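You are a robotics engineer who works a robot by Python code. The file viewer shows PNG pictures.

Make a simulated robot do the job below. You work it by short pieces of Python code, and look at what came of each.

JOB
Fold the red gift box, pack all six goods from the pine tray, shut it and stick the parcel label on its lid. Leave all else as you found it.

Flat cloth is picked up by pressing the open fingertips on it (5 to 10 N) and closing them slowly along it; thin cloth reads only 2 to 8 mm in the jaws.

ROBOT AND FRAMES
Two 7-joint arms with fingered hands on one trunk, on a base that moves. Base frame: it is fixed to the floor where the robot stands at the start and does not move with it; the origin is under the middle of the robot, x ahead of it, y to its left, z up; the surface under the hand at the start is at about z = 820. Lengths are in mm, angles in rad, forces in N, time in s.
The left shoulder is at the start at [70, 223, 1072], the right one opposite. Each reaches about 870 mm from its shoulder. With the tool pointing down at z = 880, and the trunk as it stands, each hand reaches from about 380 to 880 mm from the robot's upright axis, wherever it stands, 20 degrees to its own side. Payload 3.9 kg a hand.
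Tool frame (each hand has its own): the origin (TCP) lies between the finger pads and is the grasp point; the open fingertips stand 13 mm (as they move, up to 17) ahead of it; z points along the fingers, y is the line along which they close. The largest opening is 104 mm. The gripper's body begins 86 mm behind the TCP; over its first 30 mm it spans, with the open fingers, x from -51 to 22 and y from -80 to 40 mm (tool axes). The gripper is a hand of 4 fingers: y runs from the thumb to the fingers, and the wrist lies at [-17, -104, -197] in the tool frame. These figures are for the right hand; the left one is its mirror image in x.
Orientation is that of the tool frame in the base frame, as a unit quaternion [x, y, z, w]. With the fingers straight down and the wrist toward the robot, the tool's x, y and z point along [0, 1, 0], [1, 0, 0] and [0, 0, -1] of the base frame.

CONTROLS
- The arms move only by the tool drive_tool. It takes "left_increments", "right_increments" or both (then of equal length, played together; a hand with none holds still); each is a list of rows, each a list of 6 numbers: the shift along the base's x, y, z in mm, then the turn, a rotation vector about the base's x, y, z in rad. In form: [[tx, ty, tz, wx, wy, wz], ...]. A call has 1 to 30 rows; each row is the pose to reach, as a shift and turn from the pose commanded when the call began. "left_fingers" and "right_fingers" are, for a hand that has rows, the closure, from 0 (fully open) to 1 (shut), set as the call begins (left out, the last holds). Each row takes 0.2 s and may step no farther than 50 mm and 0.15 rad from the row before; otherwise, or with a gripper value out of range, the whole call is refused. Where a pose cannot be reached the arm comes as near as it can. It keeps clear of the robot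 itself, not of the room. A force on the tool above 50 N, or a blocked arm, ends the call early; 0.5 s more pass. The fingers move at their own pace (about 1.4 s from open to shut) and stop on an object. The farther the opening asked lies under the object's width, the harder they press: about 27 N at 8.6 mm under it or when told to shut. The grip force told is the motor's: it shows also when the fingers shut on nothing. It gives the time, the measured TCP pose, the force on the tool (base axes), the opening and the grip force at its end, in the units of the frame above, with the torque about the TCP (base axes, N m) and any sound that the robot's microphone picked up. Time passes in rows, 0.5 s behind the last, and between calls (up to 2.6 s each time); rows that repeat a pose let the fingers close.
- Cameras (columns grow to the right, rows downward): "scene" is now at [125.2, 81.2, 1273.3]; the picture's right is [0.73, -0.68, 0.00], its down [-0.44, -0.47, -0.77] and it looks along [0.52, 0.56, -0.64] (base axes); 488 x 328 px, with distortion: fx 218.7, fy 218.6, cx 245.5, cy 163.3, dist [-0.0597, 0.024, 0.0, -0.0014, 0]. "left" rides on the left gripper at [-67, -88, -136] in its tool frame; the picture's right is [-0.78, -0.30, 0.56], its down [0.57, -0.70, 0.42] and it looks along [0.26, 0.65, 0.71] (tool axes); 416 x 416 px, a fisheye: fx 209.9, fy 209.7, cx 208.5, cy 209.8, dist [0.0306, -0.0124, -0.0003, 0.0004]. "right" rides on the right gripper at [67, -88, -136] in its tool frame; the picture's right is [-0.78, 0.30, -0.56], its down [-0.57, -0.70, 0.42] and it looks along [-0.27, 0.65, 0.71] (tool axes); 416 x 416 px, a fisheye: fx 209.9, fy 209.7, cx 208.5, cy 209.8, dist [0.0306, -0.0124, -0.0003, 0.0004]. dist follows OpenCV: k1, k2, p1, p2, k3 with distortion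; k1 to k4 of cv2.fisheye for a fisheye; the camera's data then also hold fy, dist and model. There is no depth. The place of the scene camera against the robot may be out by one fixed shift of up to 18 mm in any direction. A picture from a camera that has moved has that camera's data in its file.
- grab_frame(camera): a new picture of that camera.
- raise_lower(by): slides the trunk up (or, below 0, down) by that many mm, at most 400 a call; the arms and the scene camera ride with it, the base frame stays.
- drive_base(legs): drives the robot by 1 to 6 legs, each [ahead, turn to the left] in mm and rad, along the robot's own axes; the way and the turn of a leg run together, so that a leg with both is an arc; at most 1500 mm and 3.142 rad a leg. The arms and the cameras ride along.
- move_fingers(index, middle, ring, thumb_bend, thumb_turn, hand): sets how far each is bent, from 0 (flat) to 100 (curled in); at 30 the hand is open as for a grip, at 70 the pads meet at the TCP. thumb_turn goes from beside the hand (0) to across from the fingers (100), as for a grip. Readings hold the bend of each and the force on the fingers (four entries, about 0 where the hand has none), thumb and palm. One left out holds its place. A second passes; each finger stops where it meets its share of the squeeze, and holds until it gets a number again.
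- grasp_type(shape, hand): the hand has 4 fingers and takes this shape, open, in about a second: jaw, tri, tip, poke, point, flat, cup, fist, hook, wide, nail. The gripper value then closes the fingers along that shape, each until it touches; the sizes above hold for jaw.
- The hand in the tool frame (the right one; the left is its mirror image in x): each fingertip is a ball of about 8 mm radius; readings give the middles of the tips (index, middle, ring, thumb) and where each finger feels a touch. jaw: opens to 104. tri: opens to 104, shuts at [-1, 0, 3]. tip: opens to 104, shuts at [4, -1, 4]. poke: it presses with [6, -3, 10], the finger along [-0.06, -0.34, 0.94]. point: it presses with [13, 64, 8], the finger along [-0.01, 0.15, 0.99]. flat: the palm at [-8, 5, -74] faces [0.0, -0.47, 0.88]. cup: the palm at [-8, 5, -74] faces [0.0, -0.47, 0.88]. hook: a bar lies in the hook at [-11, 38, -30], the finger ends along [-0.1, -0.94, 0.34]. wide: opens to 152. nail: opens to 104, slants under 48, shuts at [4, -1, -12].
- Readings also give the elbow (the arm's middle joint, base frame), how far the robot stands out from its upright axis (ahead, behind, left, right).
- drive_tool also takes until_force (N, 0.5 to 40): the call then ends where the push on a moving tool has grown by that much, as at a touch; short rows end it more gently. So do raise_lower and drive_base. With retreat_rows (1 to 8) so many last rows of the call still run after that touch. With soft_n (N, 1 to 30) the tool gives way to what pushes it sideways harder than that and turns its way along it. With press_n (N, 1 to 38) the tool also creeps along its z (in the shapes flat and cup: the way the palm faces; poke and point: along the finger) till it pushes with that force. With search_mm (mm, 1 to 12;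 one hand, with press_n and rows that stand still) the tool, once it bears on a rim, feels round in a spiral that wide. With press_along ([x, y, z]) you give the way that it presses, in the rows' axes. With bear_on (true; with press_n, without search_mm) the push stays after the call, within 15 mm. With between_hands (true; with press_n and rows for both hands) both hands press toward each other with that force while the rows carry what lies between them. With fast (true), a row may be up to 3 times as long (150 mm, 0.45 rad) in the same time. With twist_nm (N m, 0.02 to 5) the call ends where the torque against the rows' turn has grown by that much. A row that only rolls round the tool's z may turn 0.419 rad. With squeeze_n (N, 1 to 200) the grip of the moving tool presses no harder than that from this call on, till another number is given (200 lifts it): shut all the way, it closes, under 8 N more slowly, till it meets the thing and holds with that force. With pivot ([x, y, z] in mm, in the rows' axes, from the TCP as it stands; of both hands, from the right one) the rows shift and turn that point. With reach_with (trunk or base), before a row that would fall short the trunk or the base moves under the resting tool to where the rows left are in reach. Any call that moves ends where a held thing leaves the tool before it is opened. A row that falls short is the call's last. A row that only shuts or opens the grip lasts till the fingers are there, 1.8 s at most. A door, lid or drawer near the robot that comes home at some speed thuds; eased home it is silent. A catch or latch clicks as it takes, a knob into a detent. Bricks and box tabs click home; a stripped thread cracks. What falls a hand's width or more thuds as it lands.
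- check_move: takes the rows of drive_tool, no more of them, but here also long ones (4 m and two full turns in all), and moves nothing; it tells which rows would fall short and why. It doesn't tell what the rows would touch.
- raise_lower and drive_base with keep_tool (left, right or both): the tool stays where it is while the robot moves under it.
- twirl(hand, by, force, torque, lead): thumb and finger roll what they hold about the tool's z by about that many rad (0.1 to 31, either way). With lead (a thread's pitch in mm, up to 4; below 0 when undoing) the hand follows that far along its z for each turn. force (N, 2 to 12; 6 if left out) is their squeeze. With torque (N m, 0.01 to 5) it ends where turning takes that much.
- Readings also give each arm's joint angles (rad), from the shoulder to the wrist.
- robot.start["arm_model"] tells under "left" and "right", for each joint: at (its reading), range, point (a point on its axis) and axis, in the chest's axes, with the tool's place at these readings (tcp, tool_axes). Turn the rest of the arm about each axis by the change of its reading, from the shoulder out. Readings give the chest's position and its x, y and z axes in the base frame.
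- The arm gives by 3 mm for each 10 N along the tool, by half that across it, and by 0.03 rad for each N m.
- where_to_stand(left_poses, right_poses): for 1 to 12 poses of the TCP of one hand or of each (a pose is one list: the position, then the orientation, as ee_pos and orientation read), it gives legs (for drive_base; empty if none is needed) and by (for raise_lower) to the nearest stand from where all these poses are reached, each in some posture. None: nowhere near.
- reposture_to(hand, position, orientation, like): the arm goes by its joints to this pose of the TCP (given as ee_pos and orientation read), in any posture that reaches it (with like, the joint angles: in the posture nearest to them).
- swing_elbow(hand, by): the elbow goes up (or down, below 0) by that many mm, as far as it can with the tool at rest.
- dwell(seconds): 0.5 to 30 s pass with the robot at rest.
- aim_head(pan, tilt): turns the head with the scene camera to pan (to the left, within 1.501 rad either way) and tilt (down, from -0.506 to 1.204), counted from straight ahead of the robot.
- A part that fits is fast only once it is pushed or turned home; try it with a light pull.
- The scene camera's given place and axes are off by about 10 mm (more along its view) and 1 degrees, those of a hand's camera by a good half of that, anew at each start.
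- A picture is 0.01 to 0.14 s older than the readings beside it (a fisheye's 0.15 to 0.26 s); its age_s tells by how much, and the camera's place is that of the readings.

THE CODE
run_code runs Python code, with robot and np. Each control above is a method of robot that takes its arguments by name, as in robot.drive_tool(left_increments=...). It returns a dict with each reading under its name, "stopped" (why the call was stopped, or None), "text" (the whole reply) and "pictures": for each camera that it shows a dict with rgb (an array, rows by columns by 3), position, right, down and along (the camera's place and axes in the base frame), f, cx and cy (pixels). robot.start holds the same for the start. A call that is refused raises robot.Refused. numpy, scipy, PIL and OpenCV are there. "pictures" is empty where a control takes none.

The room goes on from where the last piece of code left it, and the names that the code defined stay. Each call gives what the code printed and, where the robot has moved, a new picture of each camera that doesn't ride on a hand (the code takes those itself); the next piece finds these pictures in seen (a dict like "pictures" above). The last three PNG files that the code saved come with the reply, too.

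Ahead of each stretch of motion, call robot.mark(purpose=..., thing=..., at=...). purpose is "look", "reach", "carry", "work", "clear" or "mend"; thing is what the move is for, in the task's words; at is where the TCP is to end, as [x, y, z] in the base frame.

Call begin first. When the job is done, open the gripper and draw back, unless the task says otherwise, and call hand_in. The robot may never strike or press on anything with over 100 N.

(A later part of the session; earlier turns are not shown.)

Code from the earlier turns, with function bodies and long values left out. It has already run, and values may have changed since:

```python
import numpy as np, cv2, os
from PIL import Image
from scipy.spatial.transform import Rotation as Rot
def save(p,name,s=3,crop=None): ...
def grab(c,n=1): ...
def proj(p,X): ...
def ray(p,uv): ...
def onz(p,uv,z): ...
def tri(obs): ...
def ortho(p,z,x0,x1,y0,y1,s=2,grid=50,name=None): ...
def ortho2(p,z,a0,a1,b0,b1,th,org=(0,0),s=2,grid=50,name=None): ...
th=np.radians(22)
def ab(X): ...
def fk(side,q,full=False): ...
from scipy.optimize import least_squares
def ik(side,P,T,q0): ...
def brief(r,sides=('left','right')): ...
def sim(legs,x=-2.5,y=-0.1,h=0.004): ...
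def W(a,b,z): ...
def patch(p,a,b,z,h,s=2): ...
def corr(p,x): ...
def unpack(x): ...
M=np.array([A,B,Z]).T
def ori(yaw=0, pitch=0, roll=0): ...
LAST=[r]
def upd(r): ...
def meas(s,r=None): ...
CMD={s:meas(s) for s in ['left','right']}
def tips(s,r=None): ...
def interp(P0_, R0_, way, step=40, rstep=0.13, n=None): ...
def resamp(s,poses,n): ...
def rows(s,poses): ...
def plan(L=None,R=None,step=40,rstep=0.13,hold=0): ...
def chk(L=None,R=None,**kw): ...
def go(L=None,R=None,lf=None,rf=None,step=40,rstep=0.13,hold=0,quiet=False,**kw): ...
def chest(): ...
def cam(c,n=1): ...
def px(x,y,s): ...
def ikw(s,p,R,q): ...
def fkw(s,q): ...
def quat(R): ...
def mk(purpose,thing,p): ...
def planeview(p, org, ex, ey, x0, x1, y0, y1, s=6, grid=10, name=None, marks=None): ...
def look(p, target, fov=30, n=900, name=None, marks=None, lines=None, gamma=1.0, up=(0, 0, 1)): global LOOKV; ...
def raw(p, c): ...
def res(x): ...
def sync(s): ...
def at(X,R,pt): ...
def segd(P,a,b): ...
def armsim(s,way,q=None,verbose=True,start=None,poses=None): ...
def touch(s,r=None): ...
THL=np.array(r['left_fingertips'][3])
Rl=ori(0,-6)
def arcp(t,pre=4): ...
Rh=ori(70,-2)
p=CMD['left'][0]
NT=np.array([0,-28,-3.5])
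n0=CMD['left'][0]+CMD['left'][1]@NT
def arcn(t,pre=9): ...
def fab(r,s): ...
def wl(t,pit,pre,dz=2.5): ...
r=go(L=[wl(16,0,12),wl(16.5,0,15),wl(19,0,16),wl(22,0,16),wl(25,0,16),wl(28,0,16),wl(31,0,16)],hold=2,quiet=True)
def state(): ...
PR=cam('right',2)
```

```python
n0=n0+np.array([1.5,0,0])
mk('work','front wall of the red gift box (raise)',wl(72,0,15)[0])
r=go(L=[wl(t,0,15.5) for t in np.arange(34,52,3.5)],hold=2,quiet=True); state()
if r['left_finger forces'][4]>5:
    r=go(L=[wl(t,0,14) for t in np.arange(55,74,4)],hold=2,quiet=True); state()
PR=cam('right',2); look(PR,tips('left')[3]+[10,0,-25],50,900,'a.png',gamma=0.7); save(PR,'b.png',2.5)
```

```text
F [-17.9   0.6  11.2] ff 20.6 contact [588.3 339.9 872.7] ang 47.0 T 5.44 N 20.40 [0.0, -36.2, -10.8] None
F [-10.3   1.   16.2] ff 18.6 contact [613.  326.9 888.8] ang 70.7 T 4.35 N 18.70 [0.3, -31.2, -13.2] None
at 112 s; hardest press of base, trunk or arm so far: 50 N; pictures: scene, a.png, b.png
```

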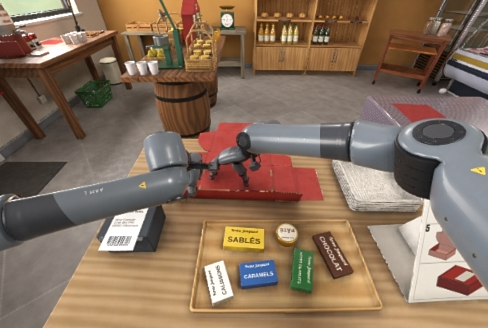

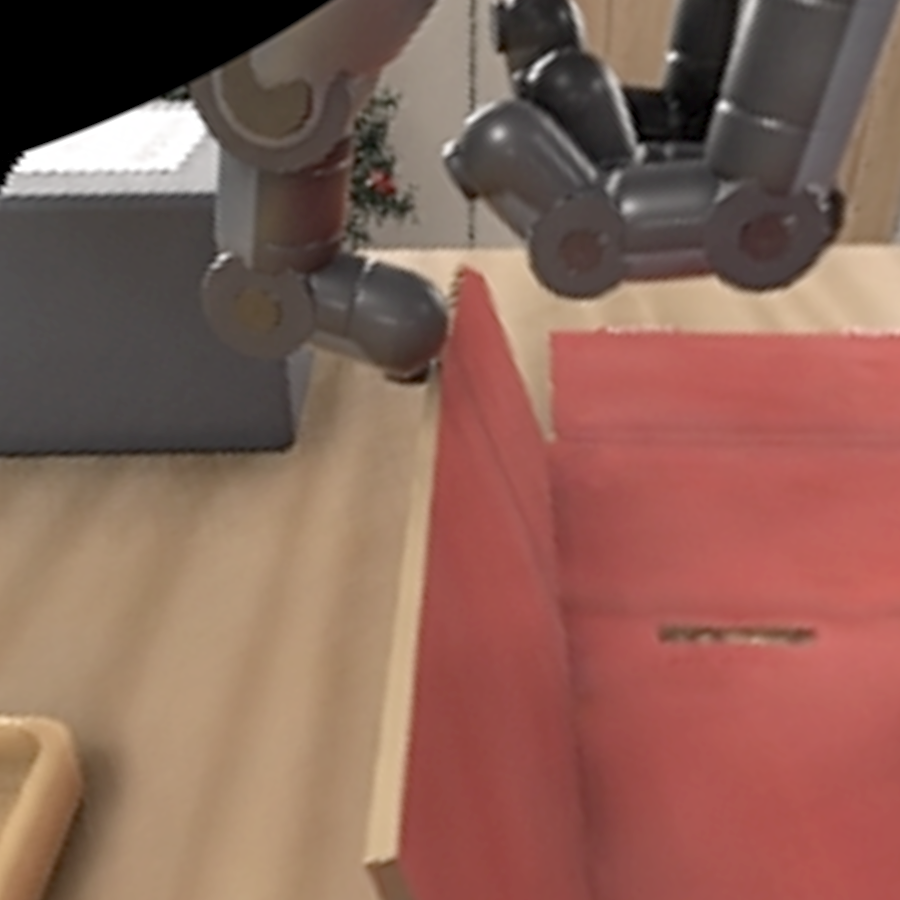

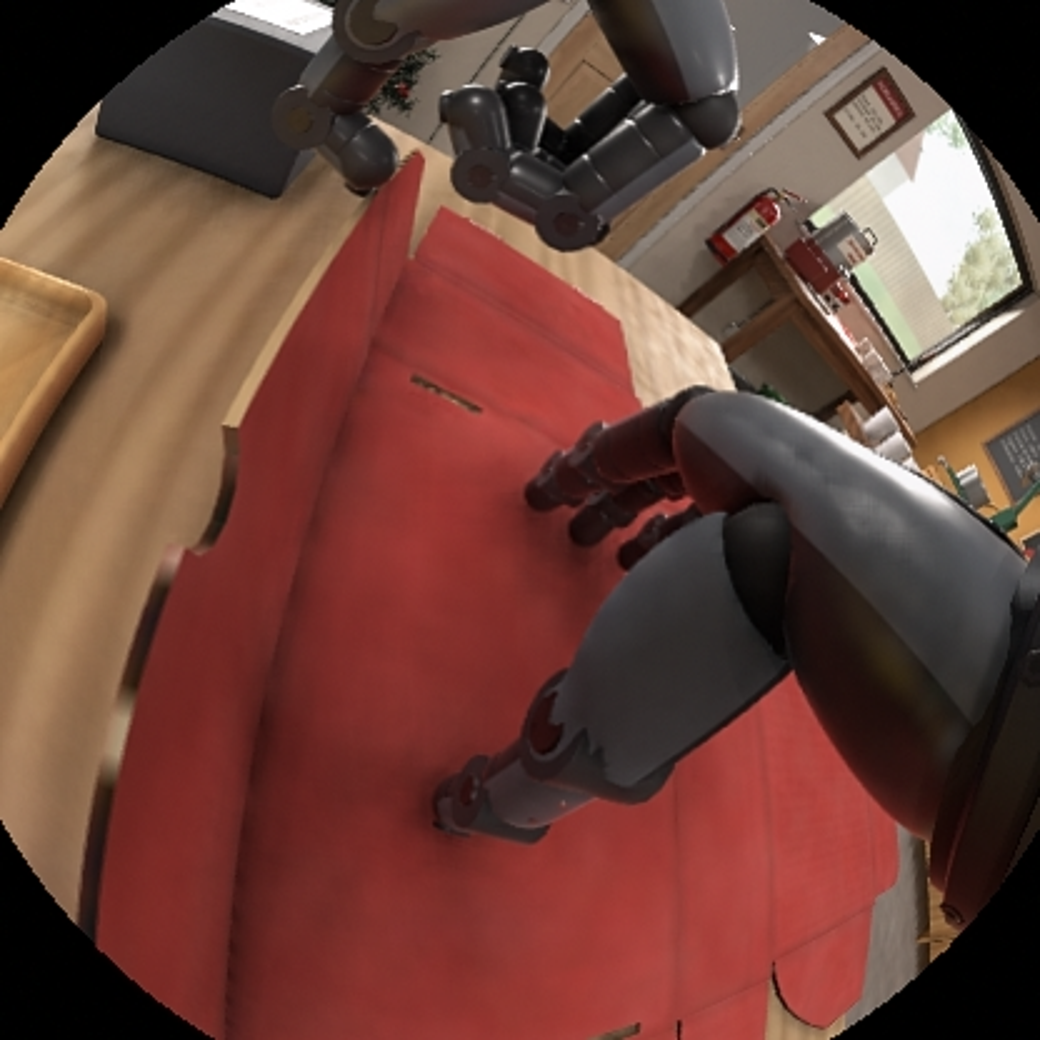

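```python
THL=np.array([-0.9,-29.9,-12.8])
mk('work','front wall of the red gift box (raise)',at([576,330,893],ori(0,15),THL))
tb=CMD['left'][0]+CMD['left'][1]@THL; print(tb)
r=go(L=[(at([607,333,900],ori(0,3),THL),ori(0,3),6),(at([598,332,903],ori(0,8),THL),ori(0,8),12),(at([576,330,893],ori(0,15),THL),ori(0,15),15)],quiet=True)
r=upd(robot.move_fingers(hand='left',index=100)); print(r['left_fingertips'],r['left_bend'],np.round(tips('left'),1))
PR=cam('right',2)
planeview(PR,[640,347,821],[1,0,0],[0,0,1],-110,60,-10,130,s=6,name='a.png');
```

```text
[608.81226087 334.92312385 889.09321957]
[[-7.9, -8.4, -53.0], [11.1, -2.7, -45.7], [30.9, -6.7, -54.0], [-0.7, -30.4, -13.2]] [98.0, 93.0, 95.0, 43.0, 100.0] [[592.4 321.4 935.3]
 [599.7 340.5 929.7]
 [593.5 360.2 936.7]
 [581.3 328.6 891.2]]
at 116 s; hardest press of base, trunk or arm so far: 50 N; pictures: scene, a.png
```

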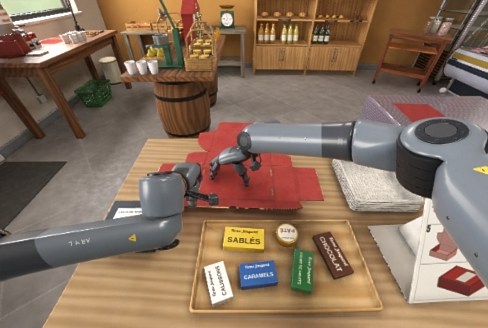

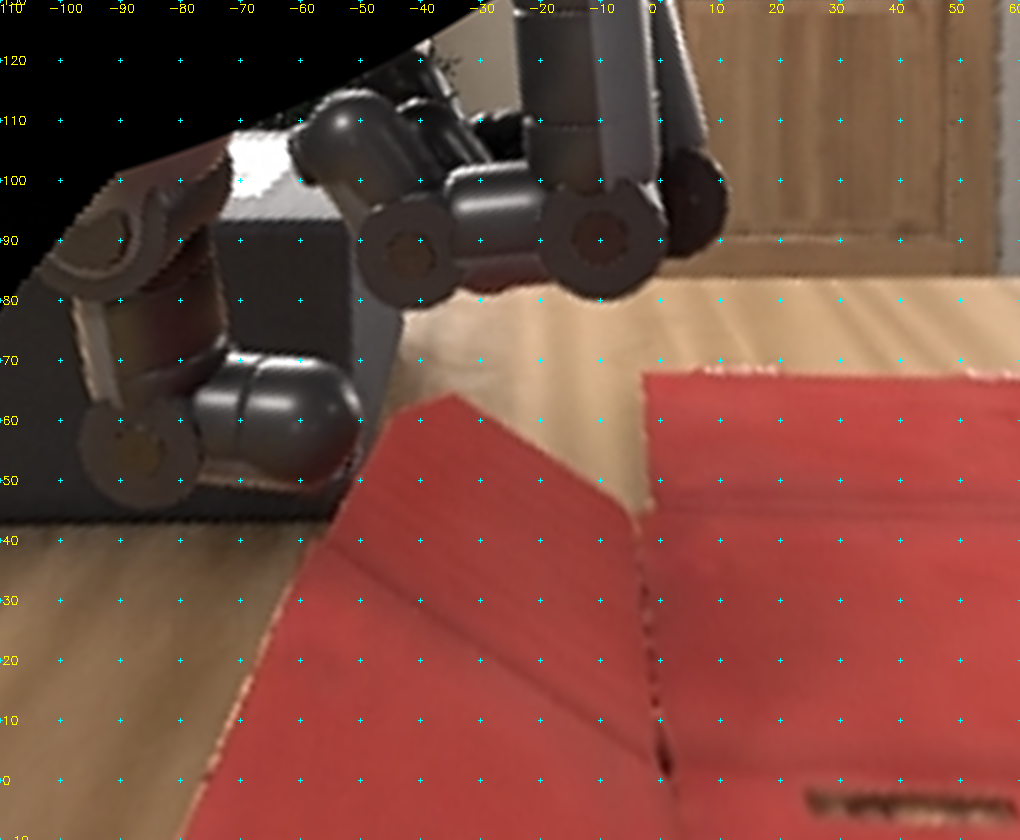

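```python
sync('left'); sync('right'); THL=np.array(LAST[0]['left_fingertips'][3])
Rl=ori(0,10)
def tw(t,rad=58,b=330,R_=None,ex=0):
    R_=Rl if R_ is None else R_; t=np.radians(t)
    c=np.array([639,b,821.5])+rad*np.array([-np.cos(t),0,np.sin(t)])+(11.4-ex)*np.array([-np.sin(t),0,-np.cos(t)])
    return (at(c,R_,THL),R_)
mk('work','front wall of the red gift box (fold past upright)',tw(130)[0])
p=CMD['right'][0]
r=go(L=[(at([562,330,878],Rl,THL),Rl,15),(at([562,330,847],Rl,THL),Rl,15)],R=[(p+[3,-3,20],ori(70,0)),([735,205,852],ori(70,0)),([735,205,841],ori(70,0))],quiet=True)
sync('right'); p=CMD['right'][0]; print(p)
r=go(R=[([735,205,832],ori(70,0),2.5)]+[([735,205,832],ori(70,0))]*3,press_n=22,bear_on=True,quiet=True); print(r['right_finger forces'])
r=go(L=[tw(t) for t in np.arange(33,91,8)],hold=2,quiet=True); state()
r=go(L=[tw(t) for t in np.arange(96,133,7)],hold=2,quiet=True); state()
PR=cam('right',2)
planeview(PR,[640,347,821],[1,0,0],[0,0,1],-80,90,-10,130,s=6,name='a.png');
```

```text
[728.62648085 206.27162045 835.1       ]
[0.1, 22.6, 0.0, 0.0, 0.0, 0.0]
F [-3.9  0.7 -0.1] ff 3.6 contact [633.2 329.9 880. ] ang 86.3 T 3.90 N 0.15 [-0.1, -30.1, -12.7] None
F [-3.7 -0.7  3.1] ff 4.1 contact [675.8 327.7 866.4] ang 130.2 T 4.83 N -0.02 [-0.9, -30.2, -13.0] None
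at 123 s; hardest press of base, trunk or arm so far: 50 N; pictures: scene, a.png
```

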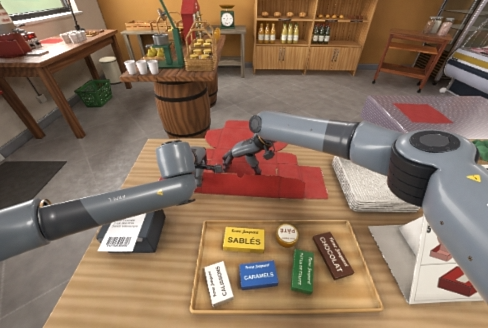

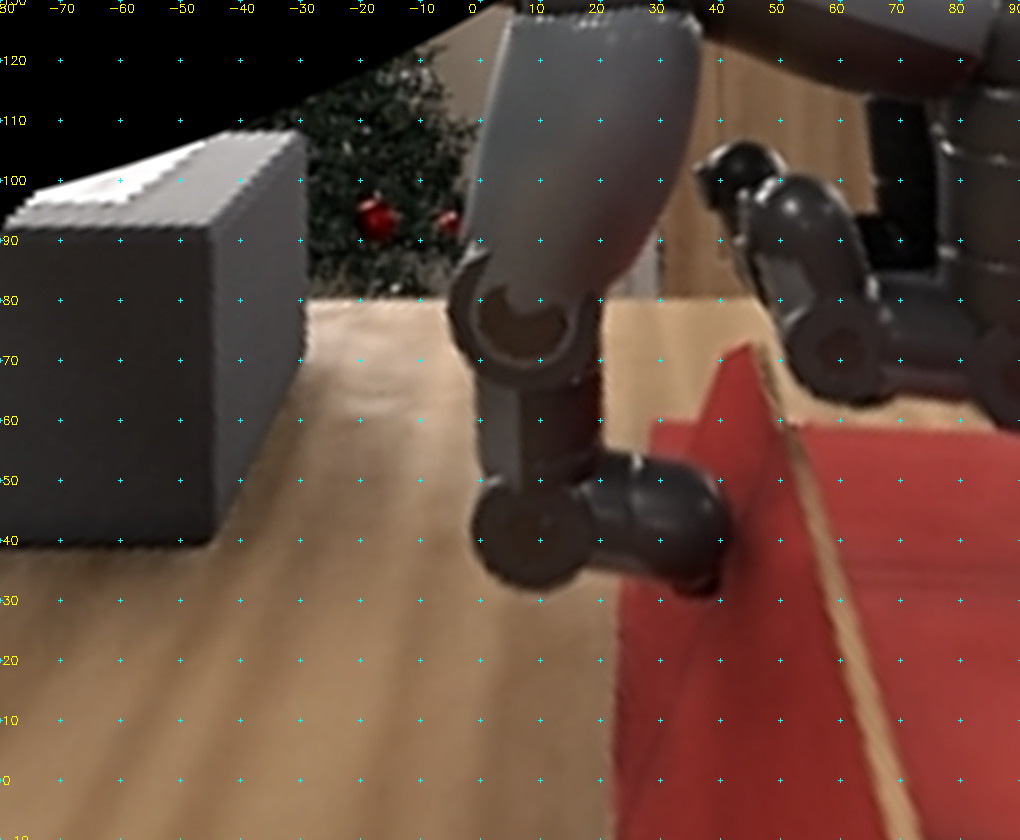

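```python
mk('work','front wall of the red gift box (let it spring back)',tw(78)[0])
r=go(L=[tw(t) for t in np.arange(122,77,-11)],hold=2,quiet=True); state()
PR=cam('right',2); PL=cam('left',2)
planeview(PR,[640,347,821],[1,0,0],[0,0,1],-80,90,-10,130,s=6,name='a.png'); save(PR,'b.png',2.5)
```

```text
F [-0.5 -0.1 -0.1] ff 0.5 contact [622.1 330.2 877.8] ang 75.4 T 0.51 N 0.03 [0.4, -29.7, -13.2] None
at 126 s; hardest press of base, trunk or arm so far: 50 N; pictures: scene, a.png, b.png
```

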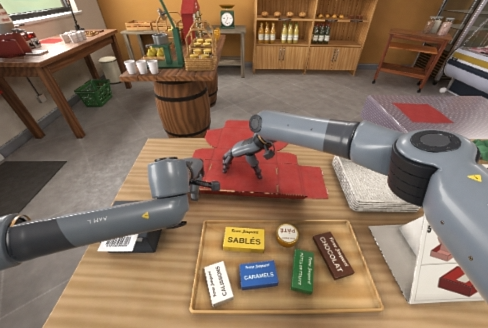

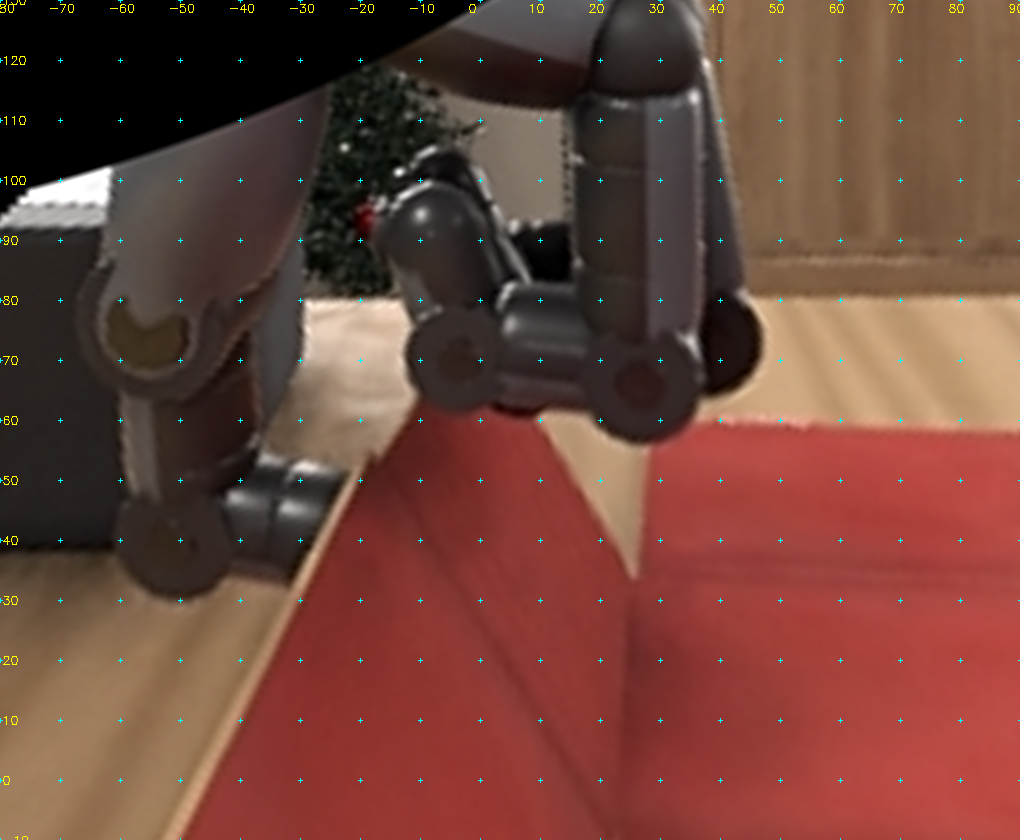

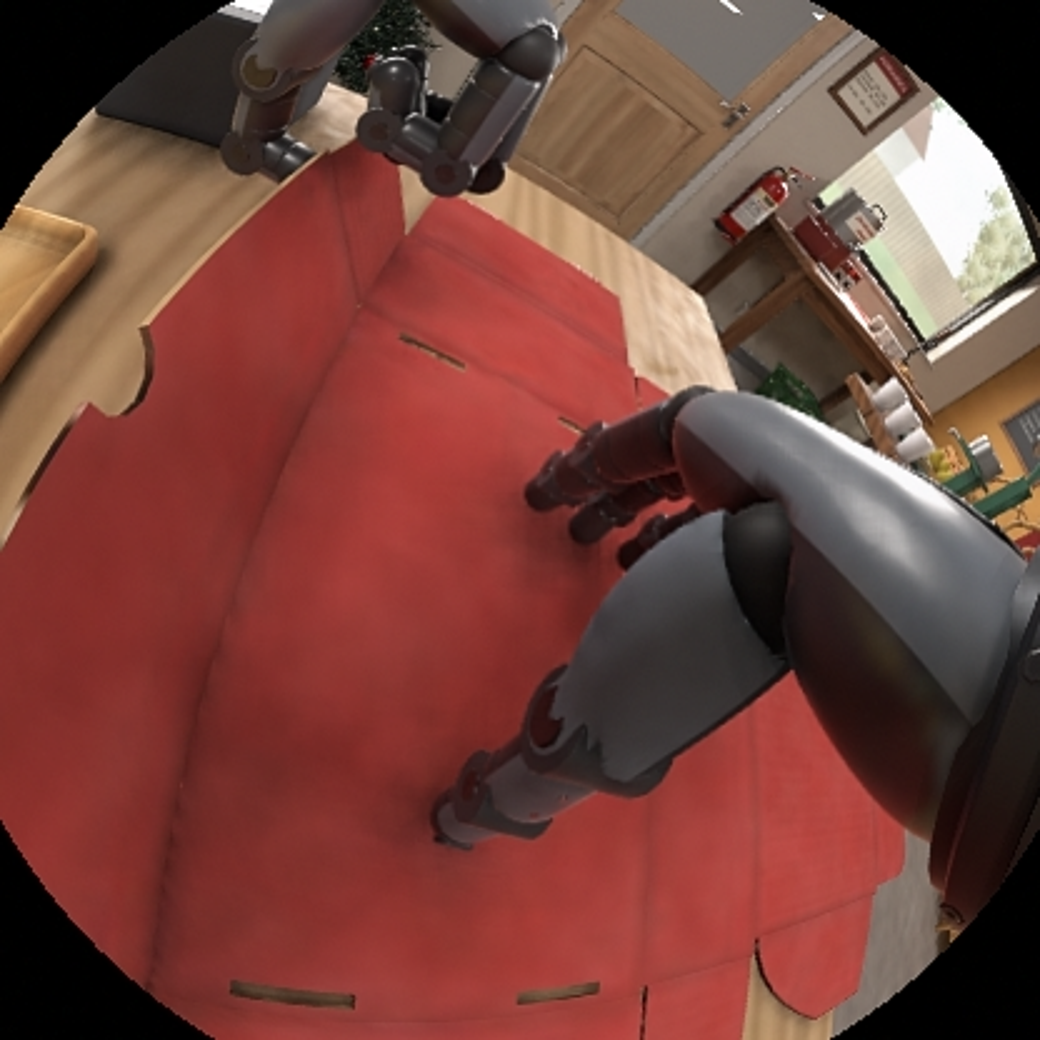

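```python
S=cam('scene',3)
ortho2(S,823,500,1100,-150,560,th,s=1.5,name='a.png'); ortho2(PR,823,560,860,60,460,th,s=3,grid=10,name='b.png'); print(meas('right')[0],np.round(tips('right'),1))
```

```text
[737.3026819  202.11908684 835.5       ] [[746.5 262.  832.8]
 [768.  254.7 831.2]
 [791.2 246.4 833.8]
 [716.3 146.  834.9]]
at 128 s; hardest press of base, trunk or arm so far: 50 N; pictures: a.png, b.png
```

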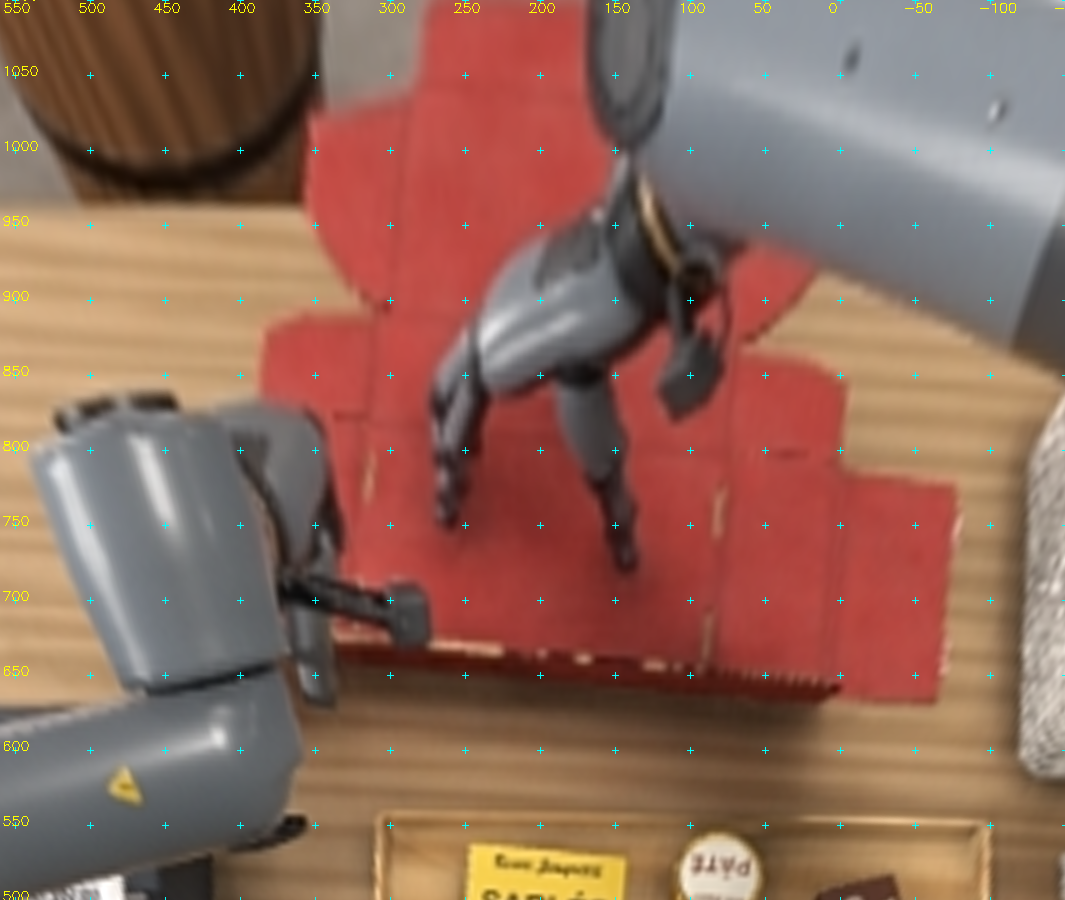

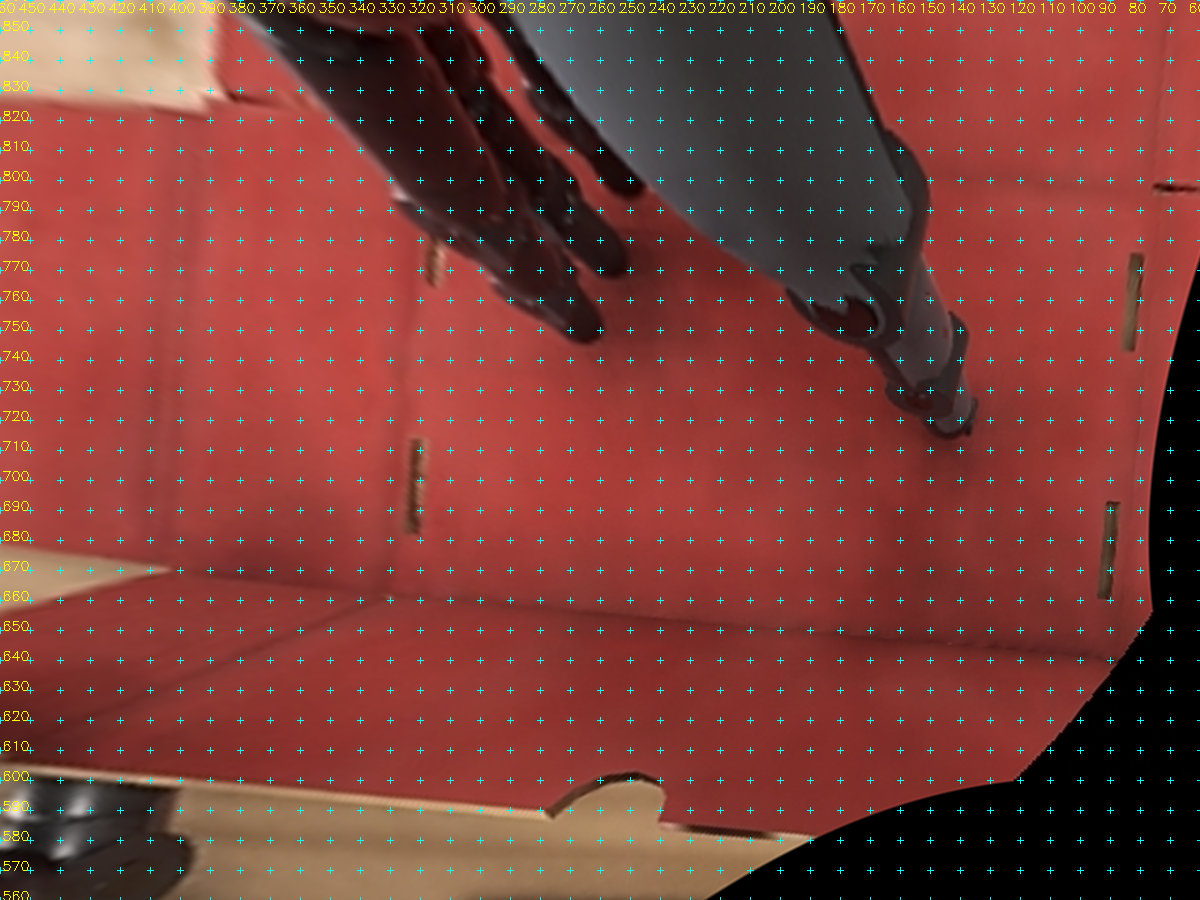

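```python
BOX=dict(o=np.array([650.5,209.0]),psi=-4.9)
def BX(s,v,z=0):
    c,sn=np.cos(np.radians(BOX['psi'])),np.sin(np.radians(BOX['psi']))
    return np.array([BOX['o'][0]+s*c-v*sn,BOX['o'][1]+s*sn+v*c,822.5+z])
def bo(yaw=0,pitch=0,roll=0): return ori(yaw+BOX['psi'],pitch,roll)
def toB(X):
    c,sn=np.cos(np.radians(BOX['psi'])),np.sin(np.radians(BOX['psi'])); X=np.asarray(X,float); d=X[...,:2]-BOX['o']
    return np.round(np.stack([d[...,0]*c+d[...,1]*sn,-d[...,0]*sn+d[...,1]*c,X[...,2]-822.5],-1),1)
def tw(t,rad=58,v=106,pit=10):
    R_=bo(0,pit); t=np.radians(t)
    return (at(BX(-rad*np.cos(t)-11.4*np.sin(t),v,rad*np.sin(t)-11.4*np.cos(t)),R_,THL),R_)
mk('work','front wall of the red gift box (fold flat)',tw(176,56,pit=2)[0])
p=CMD['right'][0]
r=go(R=[(p,ori(70,2.5))]*3,press_n=20,bear_on=True,quiet=True); print(r['right_finger forces'],toB(tips('right')))
r=go(L=[tw(58,58,112)]+[tw(t) for t in np.arange(66,135,11)],hold=1,quiet=True); print(fab(r,'left'),r['left_finger forces'],toB(tips('left')[3]))
PR=cam('right',1); ortho2(PR,823,560,860,60,460,th,s=2,grid=10,name='b.png');
```

```text
[0.0, 19.0, 0.0, 0.0, 0.1, 0.0] [[ 91.3  62.   12. ]
 [114.   56.9   9.4]
 [137.1  50.2  13.2]
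 [ 71.1 -56.2   9.8]]
[-3.6  0.3  0. ] [0.0, 0.0, 0.1, 0.0, 3.3, 0.0] [ 29.8 107.5  51.4]
at 131 s; hardest press of base, trunk or arm so far: 50 N; pictures: scene, b.png
```

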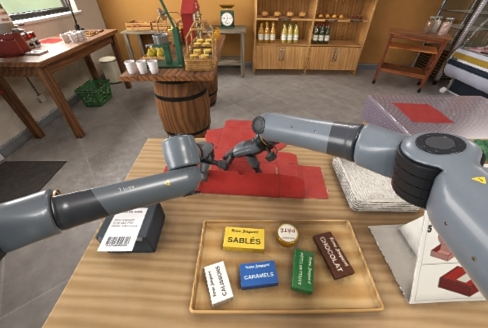

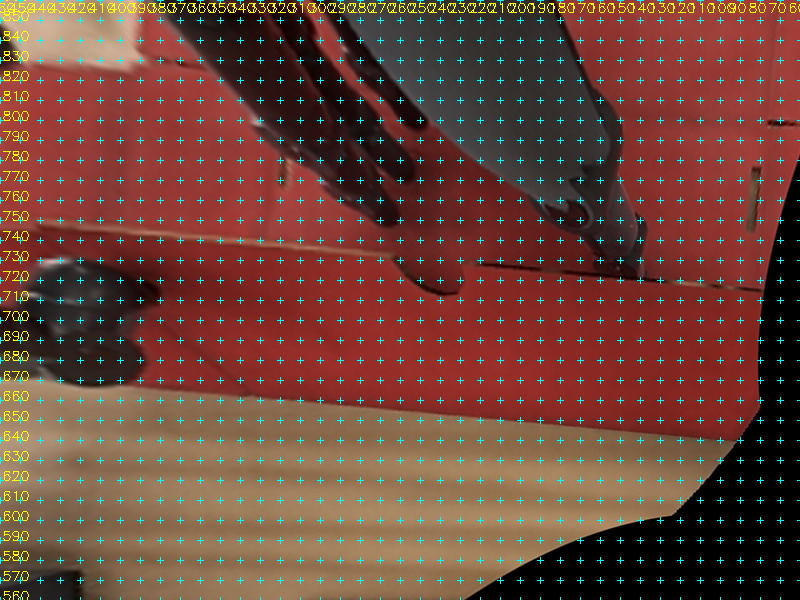

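```python
p=CMD['right'][0]; Rr=CMD['right'][1]
r=go(L=[tw(137,54)],quiet=True)
r=go(L=[tw(139,53),tw(141,53),tw(143,53),tw(148,53,pit=8),tw(156,54,pit=6),tw(164,55,pit=4),tw(170,55,pit=2)],R=[(p+[0,0,20],Rr),(p+[3,0,50],Rr),(p+[3,0,75],Rr)]+[(p+[3,0,75],Rr)]*4,quiet=True)
print(fab(r,'left'),r['left_finger forces'],toB(tips('left')[3])); sync('right')
q=CMD['left'][0]
r=go(L=[(q+[0,0,-14],CMD['left'][1],2)],until_force=8,quiet=True)
print(fab(r,'left'),r['left_finger forces'],toB(tips('left')[3]),r['stopped'])
PR=cam('right',1); ortho2(PR,823,560,860,60,460,th,s=2.5,grid=10,name='b.png'); look(PR,BX(40,110,10),50,800,'a.png',gamma=0.7);
```

```text
[-5.8  1.2 19.9] [0.0, 4.0, 0.0, 0.0, 19.0, 0.1] [ 55.8 106.7  34.5]
[0.8 1.2 5.7] [0.0, 4.3, 0.1, 0.0, 1.5, 0.1] [ 59.3 105.4  35.1] stopped in row 5 (left hand): the force on the tool changed by as much as was asked; the commanded pose now lies on the row's line, as far along as the tool got
at 138 s; hardest press of base, trunk or arm so far: 50 N; pictures: scene, b.png, a.png
```

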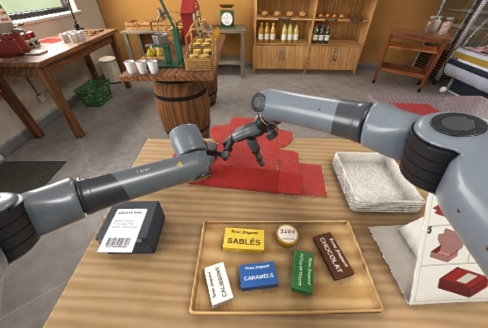

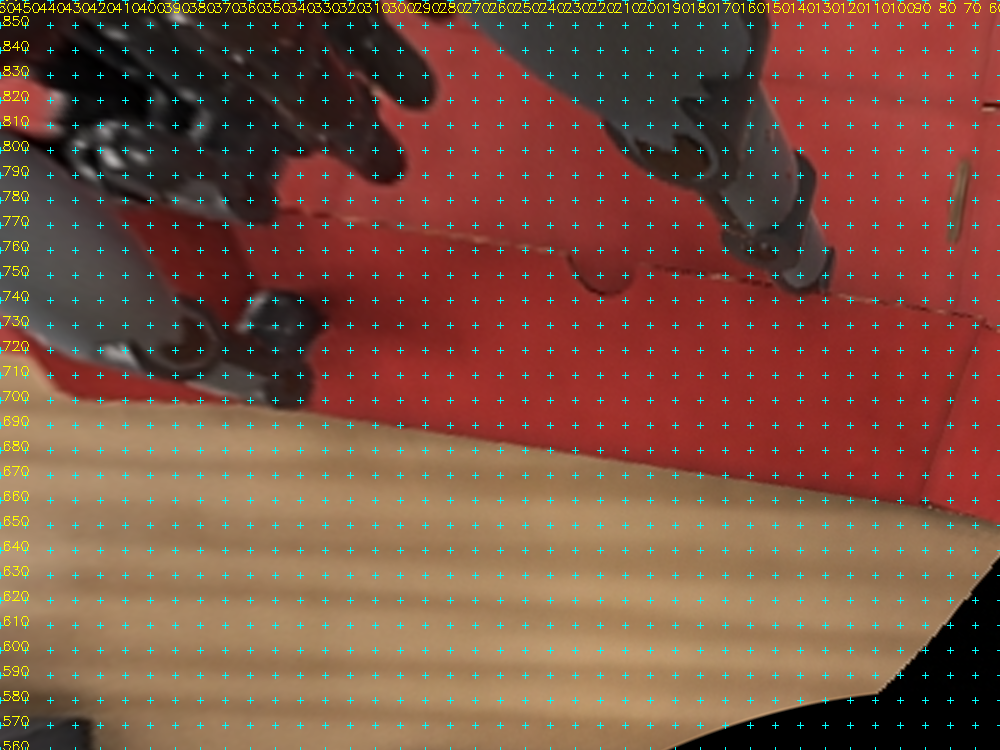

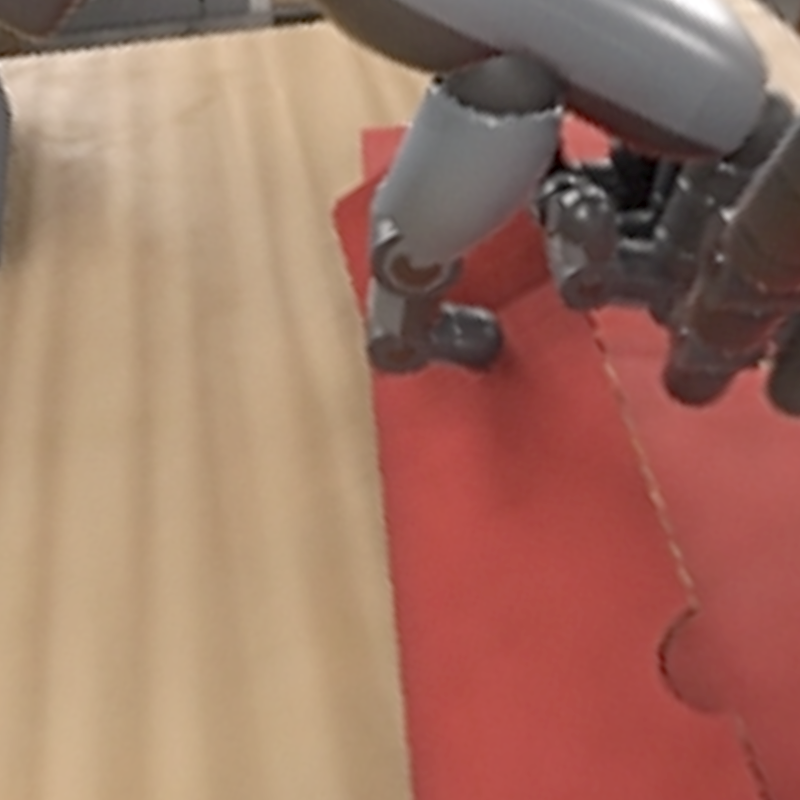

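```python
PR=cam('right',3); PL=cam('left',3); S=cam('scene',3)
print(touch('left'),LAST[0]['left_fingertips'],meas('left')[0],CMD['left'][0])
look(PR,BX(65,125,35),28,900,'a.png',gamma=0.7); save(PL,'b.png',2.5); look(S,BX(80,60,20),45,900,'c.png');
```

```text
[None, [11.0, 2.2, -23.8], None, [-6.1, -24.1, -4.5]] [[-8.0, -4.5, -56.1], [11.2, -3.2, -46.3], [30.9, -6.7, -54.0], [-0.4, -29.1, -13.7]] [748.06417928 306.70316868 844.9       ] [748.06417928 306.70316868 844.9       ]
at 138 s; hardest press of base, trunk or arm so far: 50 N; pictures: a.png, b.png, c.png
```

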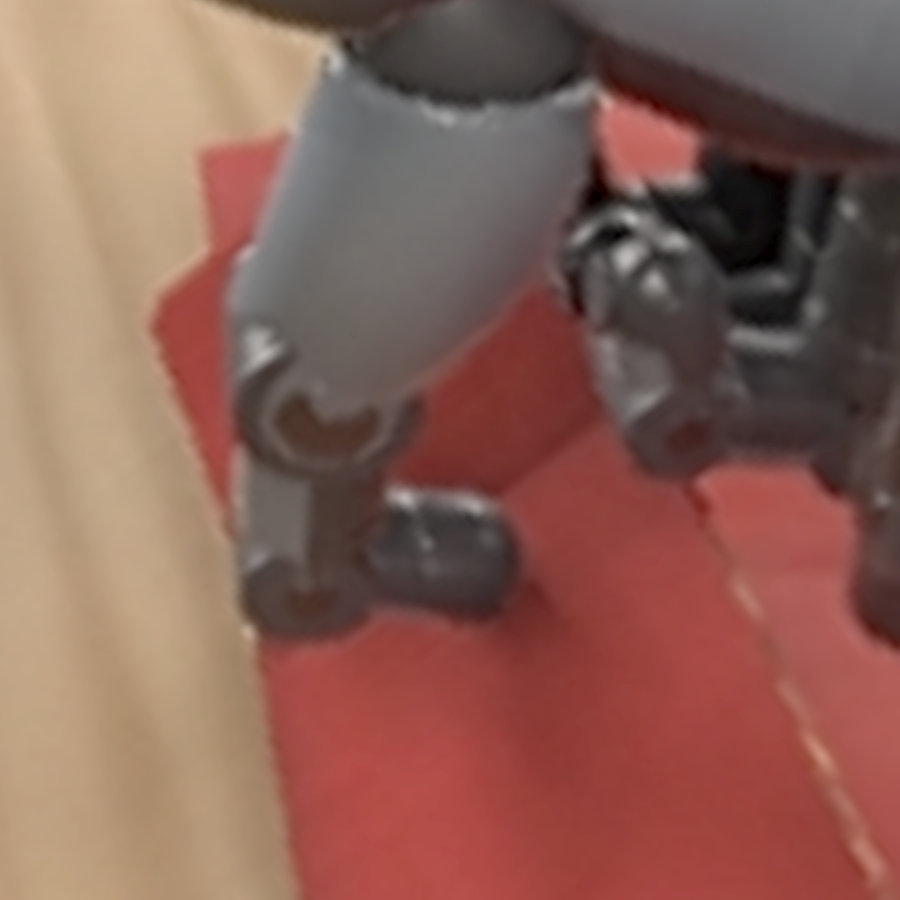

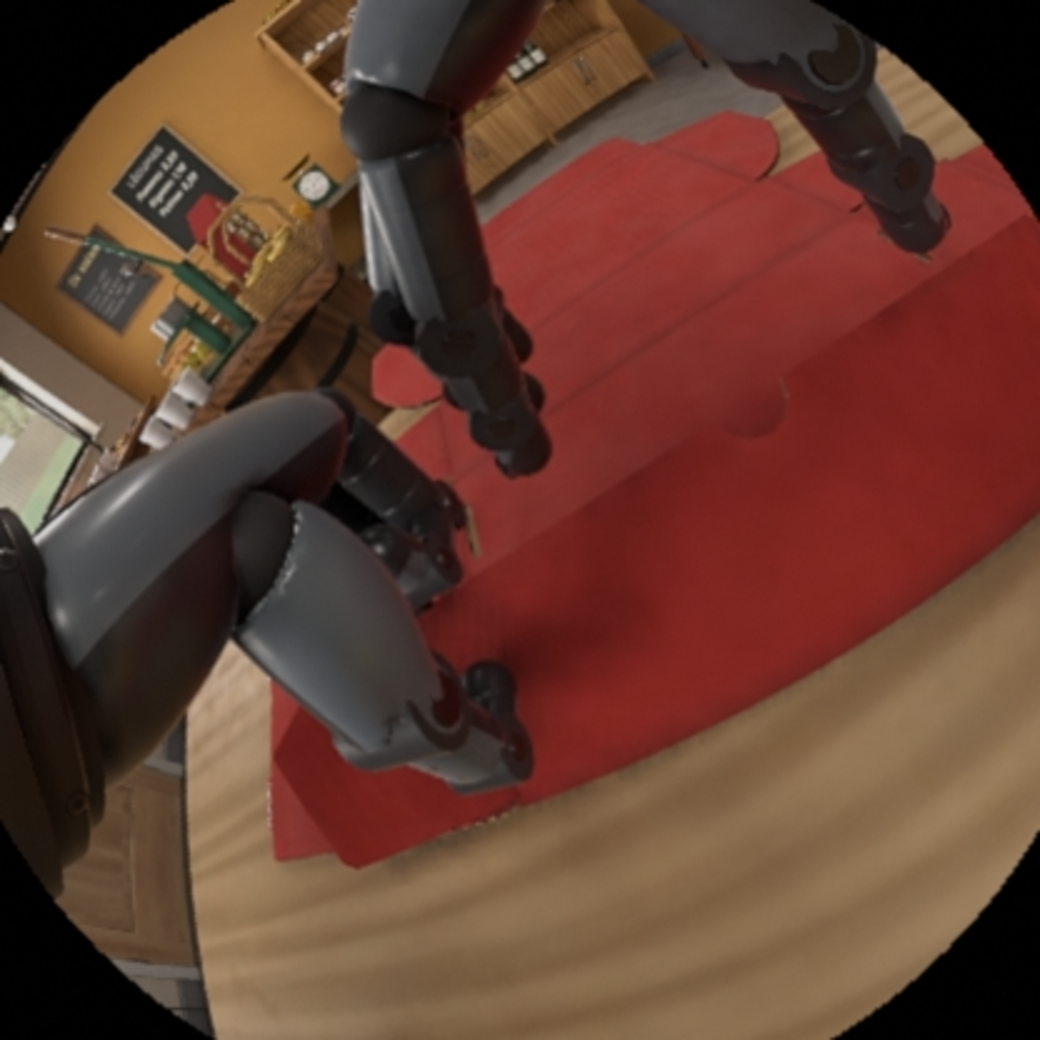

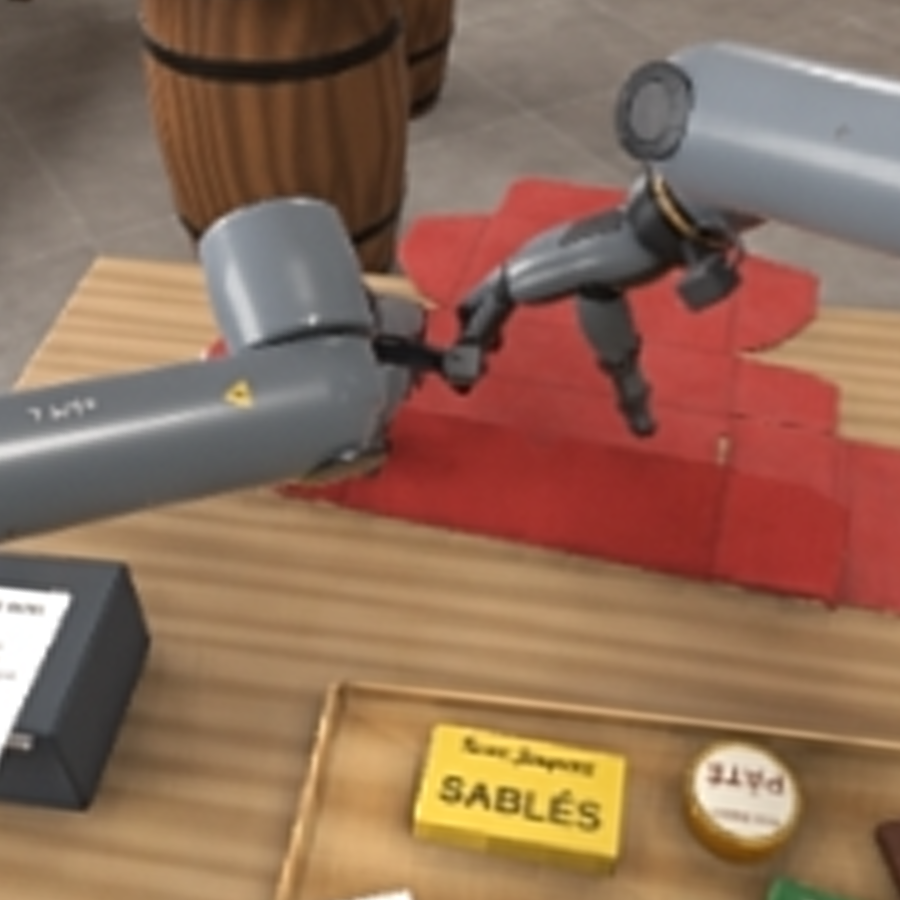

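```python
HW=122.5; D=158.5; H=73.5
ANG=dict(F=0,Bk=0,Lid=0,T=0,eFL=0,eFR=0,eBL=0,eBR=0,dL=0,dR=0,L1=0,L2=0,L3=0,R1=0,R2=0,R3=0)
def hinge(pt,ax,deg):
    R_=Rot.from_rotvec(np.array(ax,float)*np.radians(deg)).as_matrix(); T=np.eye(4); T[:3,:3]=R_; pt=np.array(pt,float); T[:3,3]=pt-R_@pt; return T
def frames(an):
    T={'base':np.eye(4)}; hz=-1.0
    T['F']=hinge([0,0,hz],[0,1,0],an['F']); T['Bk']=hinge([D,0,hz],[0,-1,0],an['Bk'])
    T['Lid']=T['Bk']@hinge([D+H,0,hz],[0,-1,0],an['Lid']); T['T']=T['Lid']@hinge([D+H+153,0,hz],[0,-1,0],an['T'])
    for n,g in (('L',1),('R',-1)):
        T['eF'+n]=T['F']@hinge([0,g*HW,hz],[g,0,0],an['eF'+n]); T['eB'+n]=T['Bk']@hinge([0,g*HW,hz],[g,0,0],an['eB'+n])
        T['d'+n]=T['Lid']@hinge([0,g*112.5,hz],[g,0,0],an['d'+n])
        T[n+'1']=hinge([0,g*(HW+0.5),hz],[g,0,0],an[n+'1']); T[n+'2']=T[n+'1']@hinge([0,g*197,hz],[g,0,0],an[n+'2']); T[n+'3']=T[n+'2']@hinge([0,g*203,hz],[g,0,0],an[n+'3'])
    return T
POLY={'base':[[(0,HW),(D,HW),(D,-HW),(0,-HW),(0,HW)]]+[[(s0,g*114.5),(s0+32,g*114.5),(s0+32,g*119.5),(s0,g*119.5),(s0,g*114.5)] for s0 in (21.5,104.5) for g in (1,-1)],
'F':[[(0,HW),(-H,HW),(-H,11),(-H+8,8),(-H+11,0),(-H+8,-8),(-H,-11),(-H,-HW),(0,-HW)]],
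'Bk':[[(D,HW),(D+H,HW),(D+H,-HW),(D,-HW)]],
'Lid':[[(D+H,112.5),(D+H+153,112.5),(D+H+153,-112.5),(D+H,-112.5)]],
'T':[[(D+H+153,110),(D+H+208,107),(D+H+220,95),(D+H+220,-95),(D+H+208,-107),(D+H+153,-110)]]}
for n,g in (('L',1),('R',-1)):
    POLY['eF'+n]=[[(-2.5,g*HW),(-2.5,g*196.5),(-56,g*196.5),(-68.5,g*171),(-71.5,g*HW)]]
    POLY['eB'+n]=[[(D+2.5,g*HW),(D+2.5,g*196.5),(D+56,g*196.5),(D+68.5,g*171),(D+71.5,g*HW)]]
    POLY['d'+n]=[[(D+H+3,g*112.5),(D+H+11,g*136),(D+H+35,g*161),(D+H+75,g*176),(D+H+128,g*176),(D+H+146,g*112.5)]]
    POLY[n+'1']=[[(0,g*HW),(0,g*197),(D,g*197),(D,g*HW)]]
    POLY[n+'3']=[[(3,g*203),(6,g*274.5),(24,g*274.5),(24,g*278),(52,g*278),(52,g*274.5),(107,g*274.5),(107,g*278),(135,g*278),(135,g*274.5),(D-6,g*274.5),(D-3,g*203),(3,g*203)]]
def PT(n,s,v,z=0,an=None,box=None):
    T=frames(an or ANG)[n]; x=T@np.array([s,v,z,1.]); 
    if box is None: return BX(*x[:3])
    c,sn=np.cos(np.radians(box[2])),np.sin(np.radians(box[2])); return np.array([box[0]+x[0]*c-x[1]*sn,box[1]+x[0]*sn+x[1]*c,822.5+x[2]])
def mlines(only=None):
    T=frames(ANG); out=[]
    for n,ps in POLY.items():
        if only and n not in only: continue
        for pl in ps: out.append([BX(*(T[n]@np.array([s,v,0,1.]))[:3]) for s,v in pl])
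    return out
def overlay(p,name=None,s=2.5,crop=None,gamma=0.8,only=None):
    im=cv2.resize(p['rgb'],None,fx=s,fy=s,interpolation=cv2.INTER_CUBIC); im=(255*(im/255.)**gamma).astype(np.uint8)
    for l in mlines(only):
        pts_=np.concatenate([np.linspace(l[i],l[i+1],8) for i in range(len(l)-1)])
        uv=proj(p,pts_@M.T); ok=uv[:,0]>-500; uv=((uv+0.5)*s-0.5)
        for i in range(len(uv)-1):
            if ok[i] and ok[i+1]: cv2.line(im,tuple(int(round(x)) for x in uv[i]),tuple(int(round(x)) for x in uv[i+1]),(0,255,255),1)
    if crop: im=im[int(crop[1]*s):int(crop[3]*s),int(crop[0]*s):int(crop[2]*s)]
    if name: Image.fromarray(im).save(name)
    return im
def fit(ob,free,pose=True,verbose=True):
    # ob: (picture, uv, panel, s, v)
    x0=np.r_[BOX['o'],BOX['psi'],[ANG[k] for k in free]]
    def f(x):
        an=dict(ANG); an.update(zip(free,x[3:]))
        return np.r_[np.concatenate([proj(o[0],M@PT(o[2],*o[3:],an=an,box=x[:3]))-o[1] for o in ob]),(x[:3]-x0[:3])*(0.002 if pose else 100),(x[3:]-x0[3:])*0.002]
    s_=least_squares(f,x0); BOX['o']=s_.x[:2]; BOX['psi']=s_.x[2]; ANG.update(zip(free,s_.x[3:]))
    if verbose: print(np.round(s_.x[:3],1),{k:round(ANG[k],1) for k in free},np.round(s_.fun[:2*len(ob)],1))
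ANG['F']=145
fit([(PL,px(722,433,2.5),'F',-H,11,-3),(PL,px(783,380,2.5),'F',-H,-11,-3),(PL,px(478,553,2.5),'base',104.5,117),(PL,px(467,505,2.5),'base',136.5,117),(PL,px(275,858,2.5),'L3',6,274.5),(PL,px(862,205,2.5),'base',D+1,-HW),(PL,px(518,803,2.5),'F',0,HW,-3),(PL,px(357,867,2.5),'eFL',-2.5,196.5,-3),(PL,px(273,762,2.5),'eFL',-56,196.5,-3),
 (PR,proj(PR,W(796,71,823)),'base',136.5,-117),(PR,proj(PR,W(763,77,823)),'base',104.5,-117),(PR,proj(PR,W(758,228,823)),'F',-H,11,-3),(PR,proj(PR,W(754,201,823)),'F',-H,-11,-3)],['F','eFL'])
overlay(PL,'a.png'); overlay(PR,'b.png'); overlay(S,'c.png',4,(100,90,400,260));
```

```text
[675.7 210.4  -8.6] {'F': np.float64(147.1), 'eFL': np.float64(-13.1)} [-0.8 -6.3  0.9 -2.2  0.2  1.6 -0.  -0.1 -1.   2.7 -0.9  1.   1.8  3.1
 -3.7  1.6  1.5 -6.1 -2.5 -2.3 -1.6 -1.7 -0.3 -1.2 -0.4 -1.1]
at 138 s; hardest press of base, trunk or arm so far: 50 N; pictures: a.png, b.png, c.png
```

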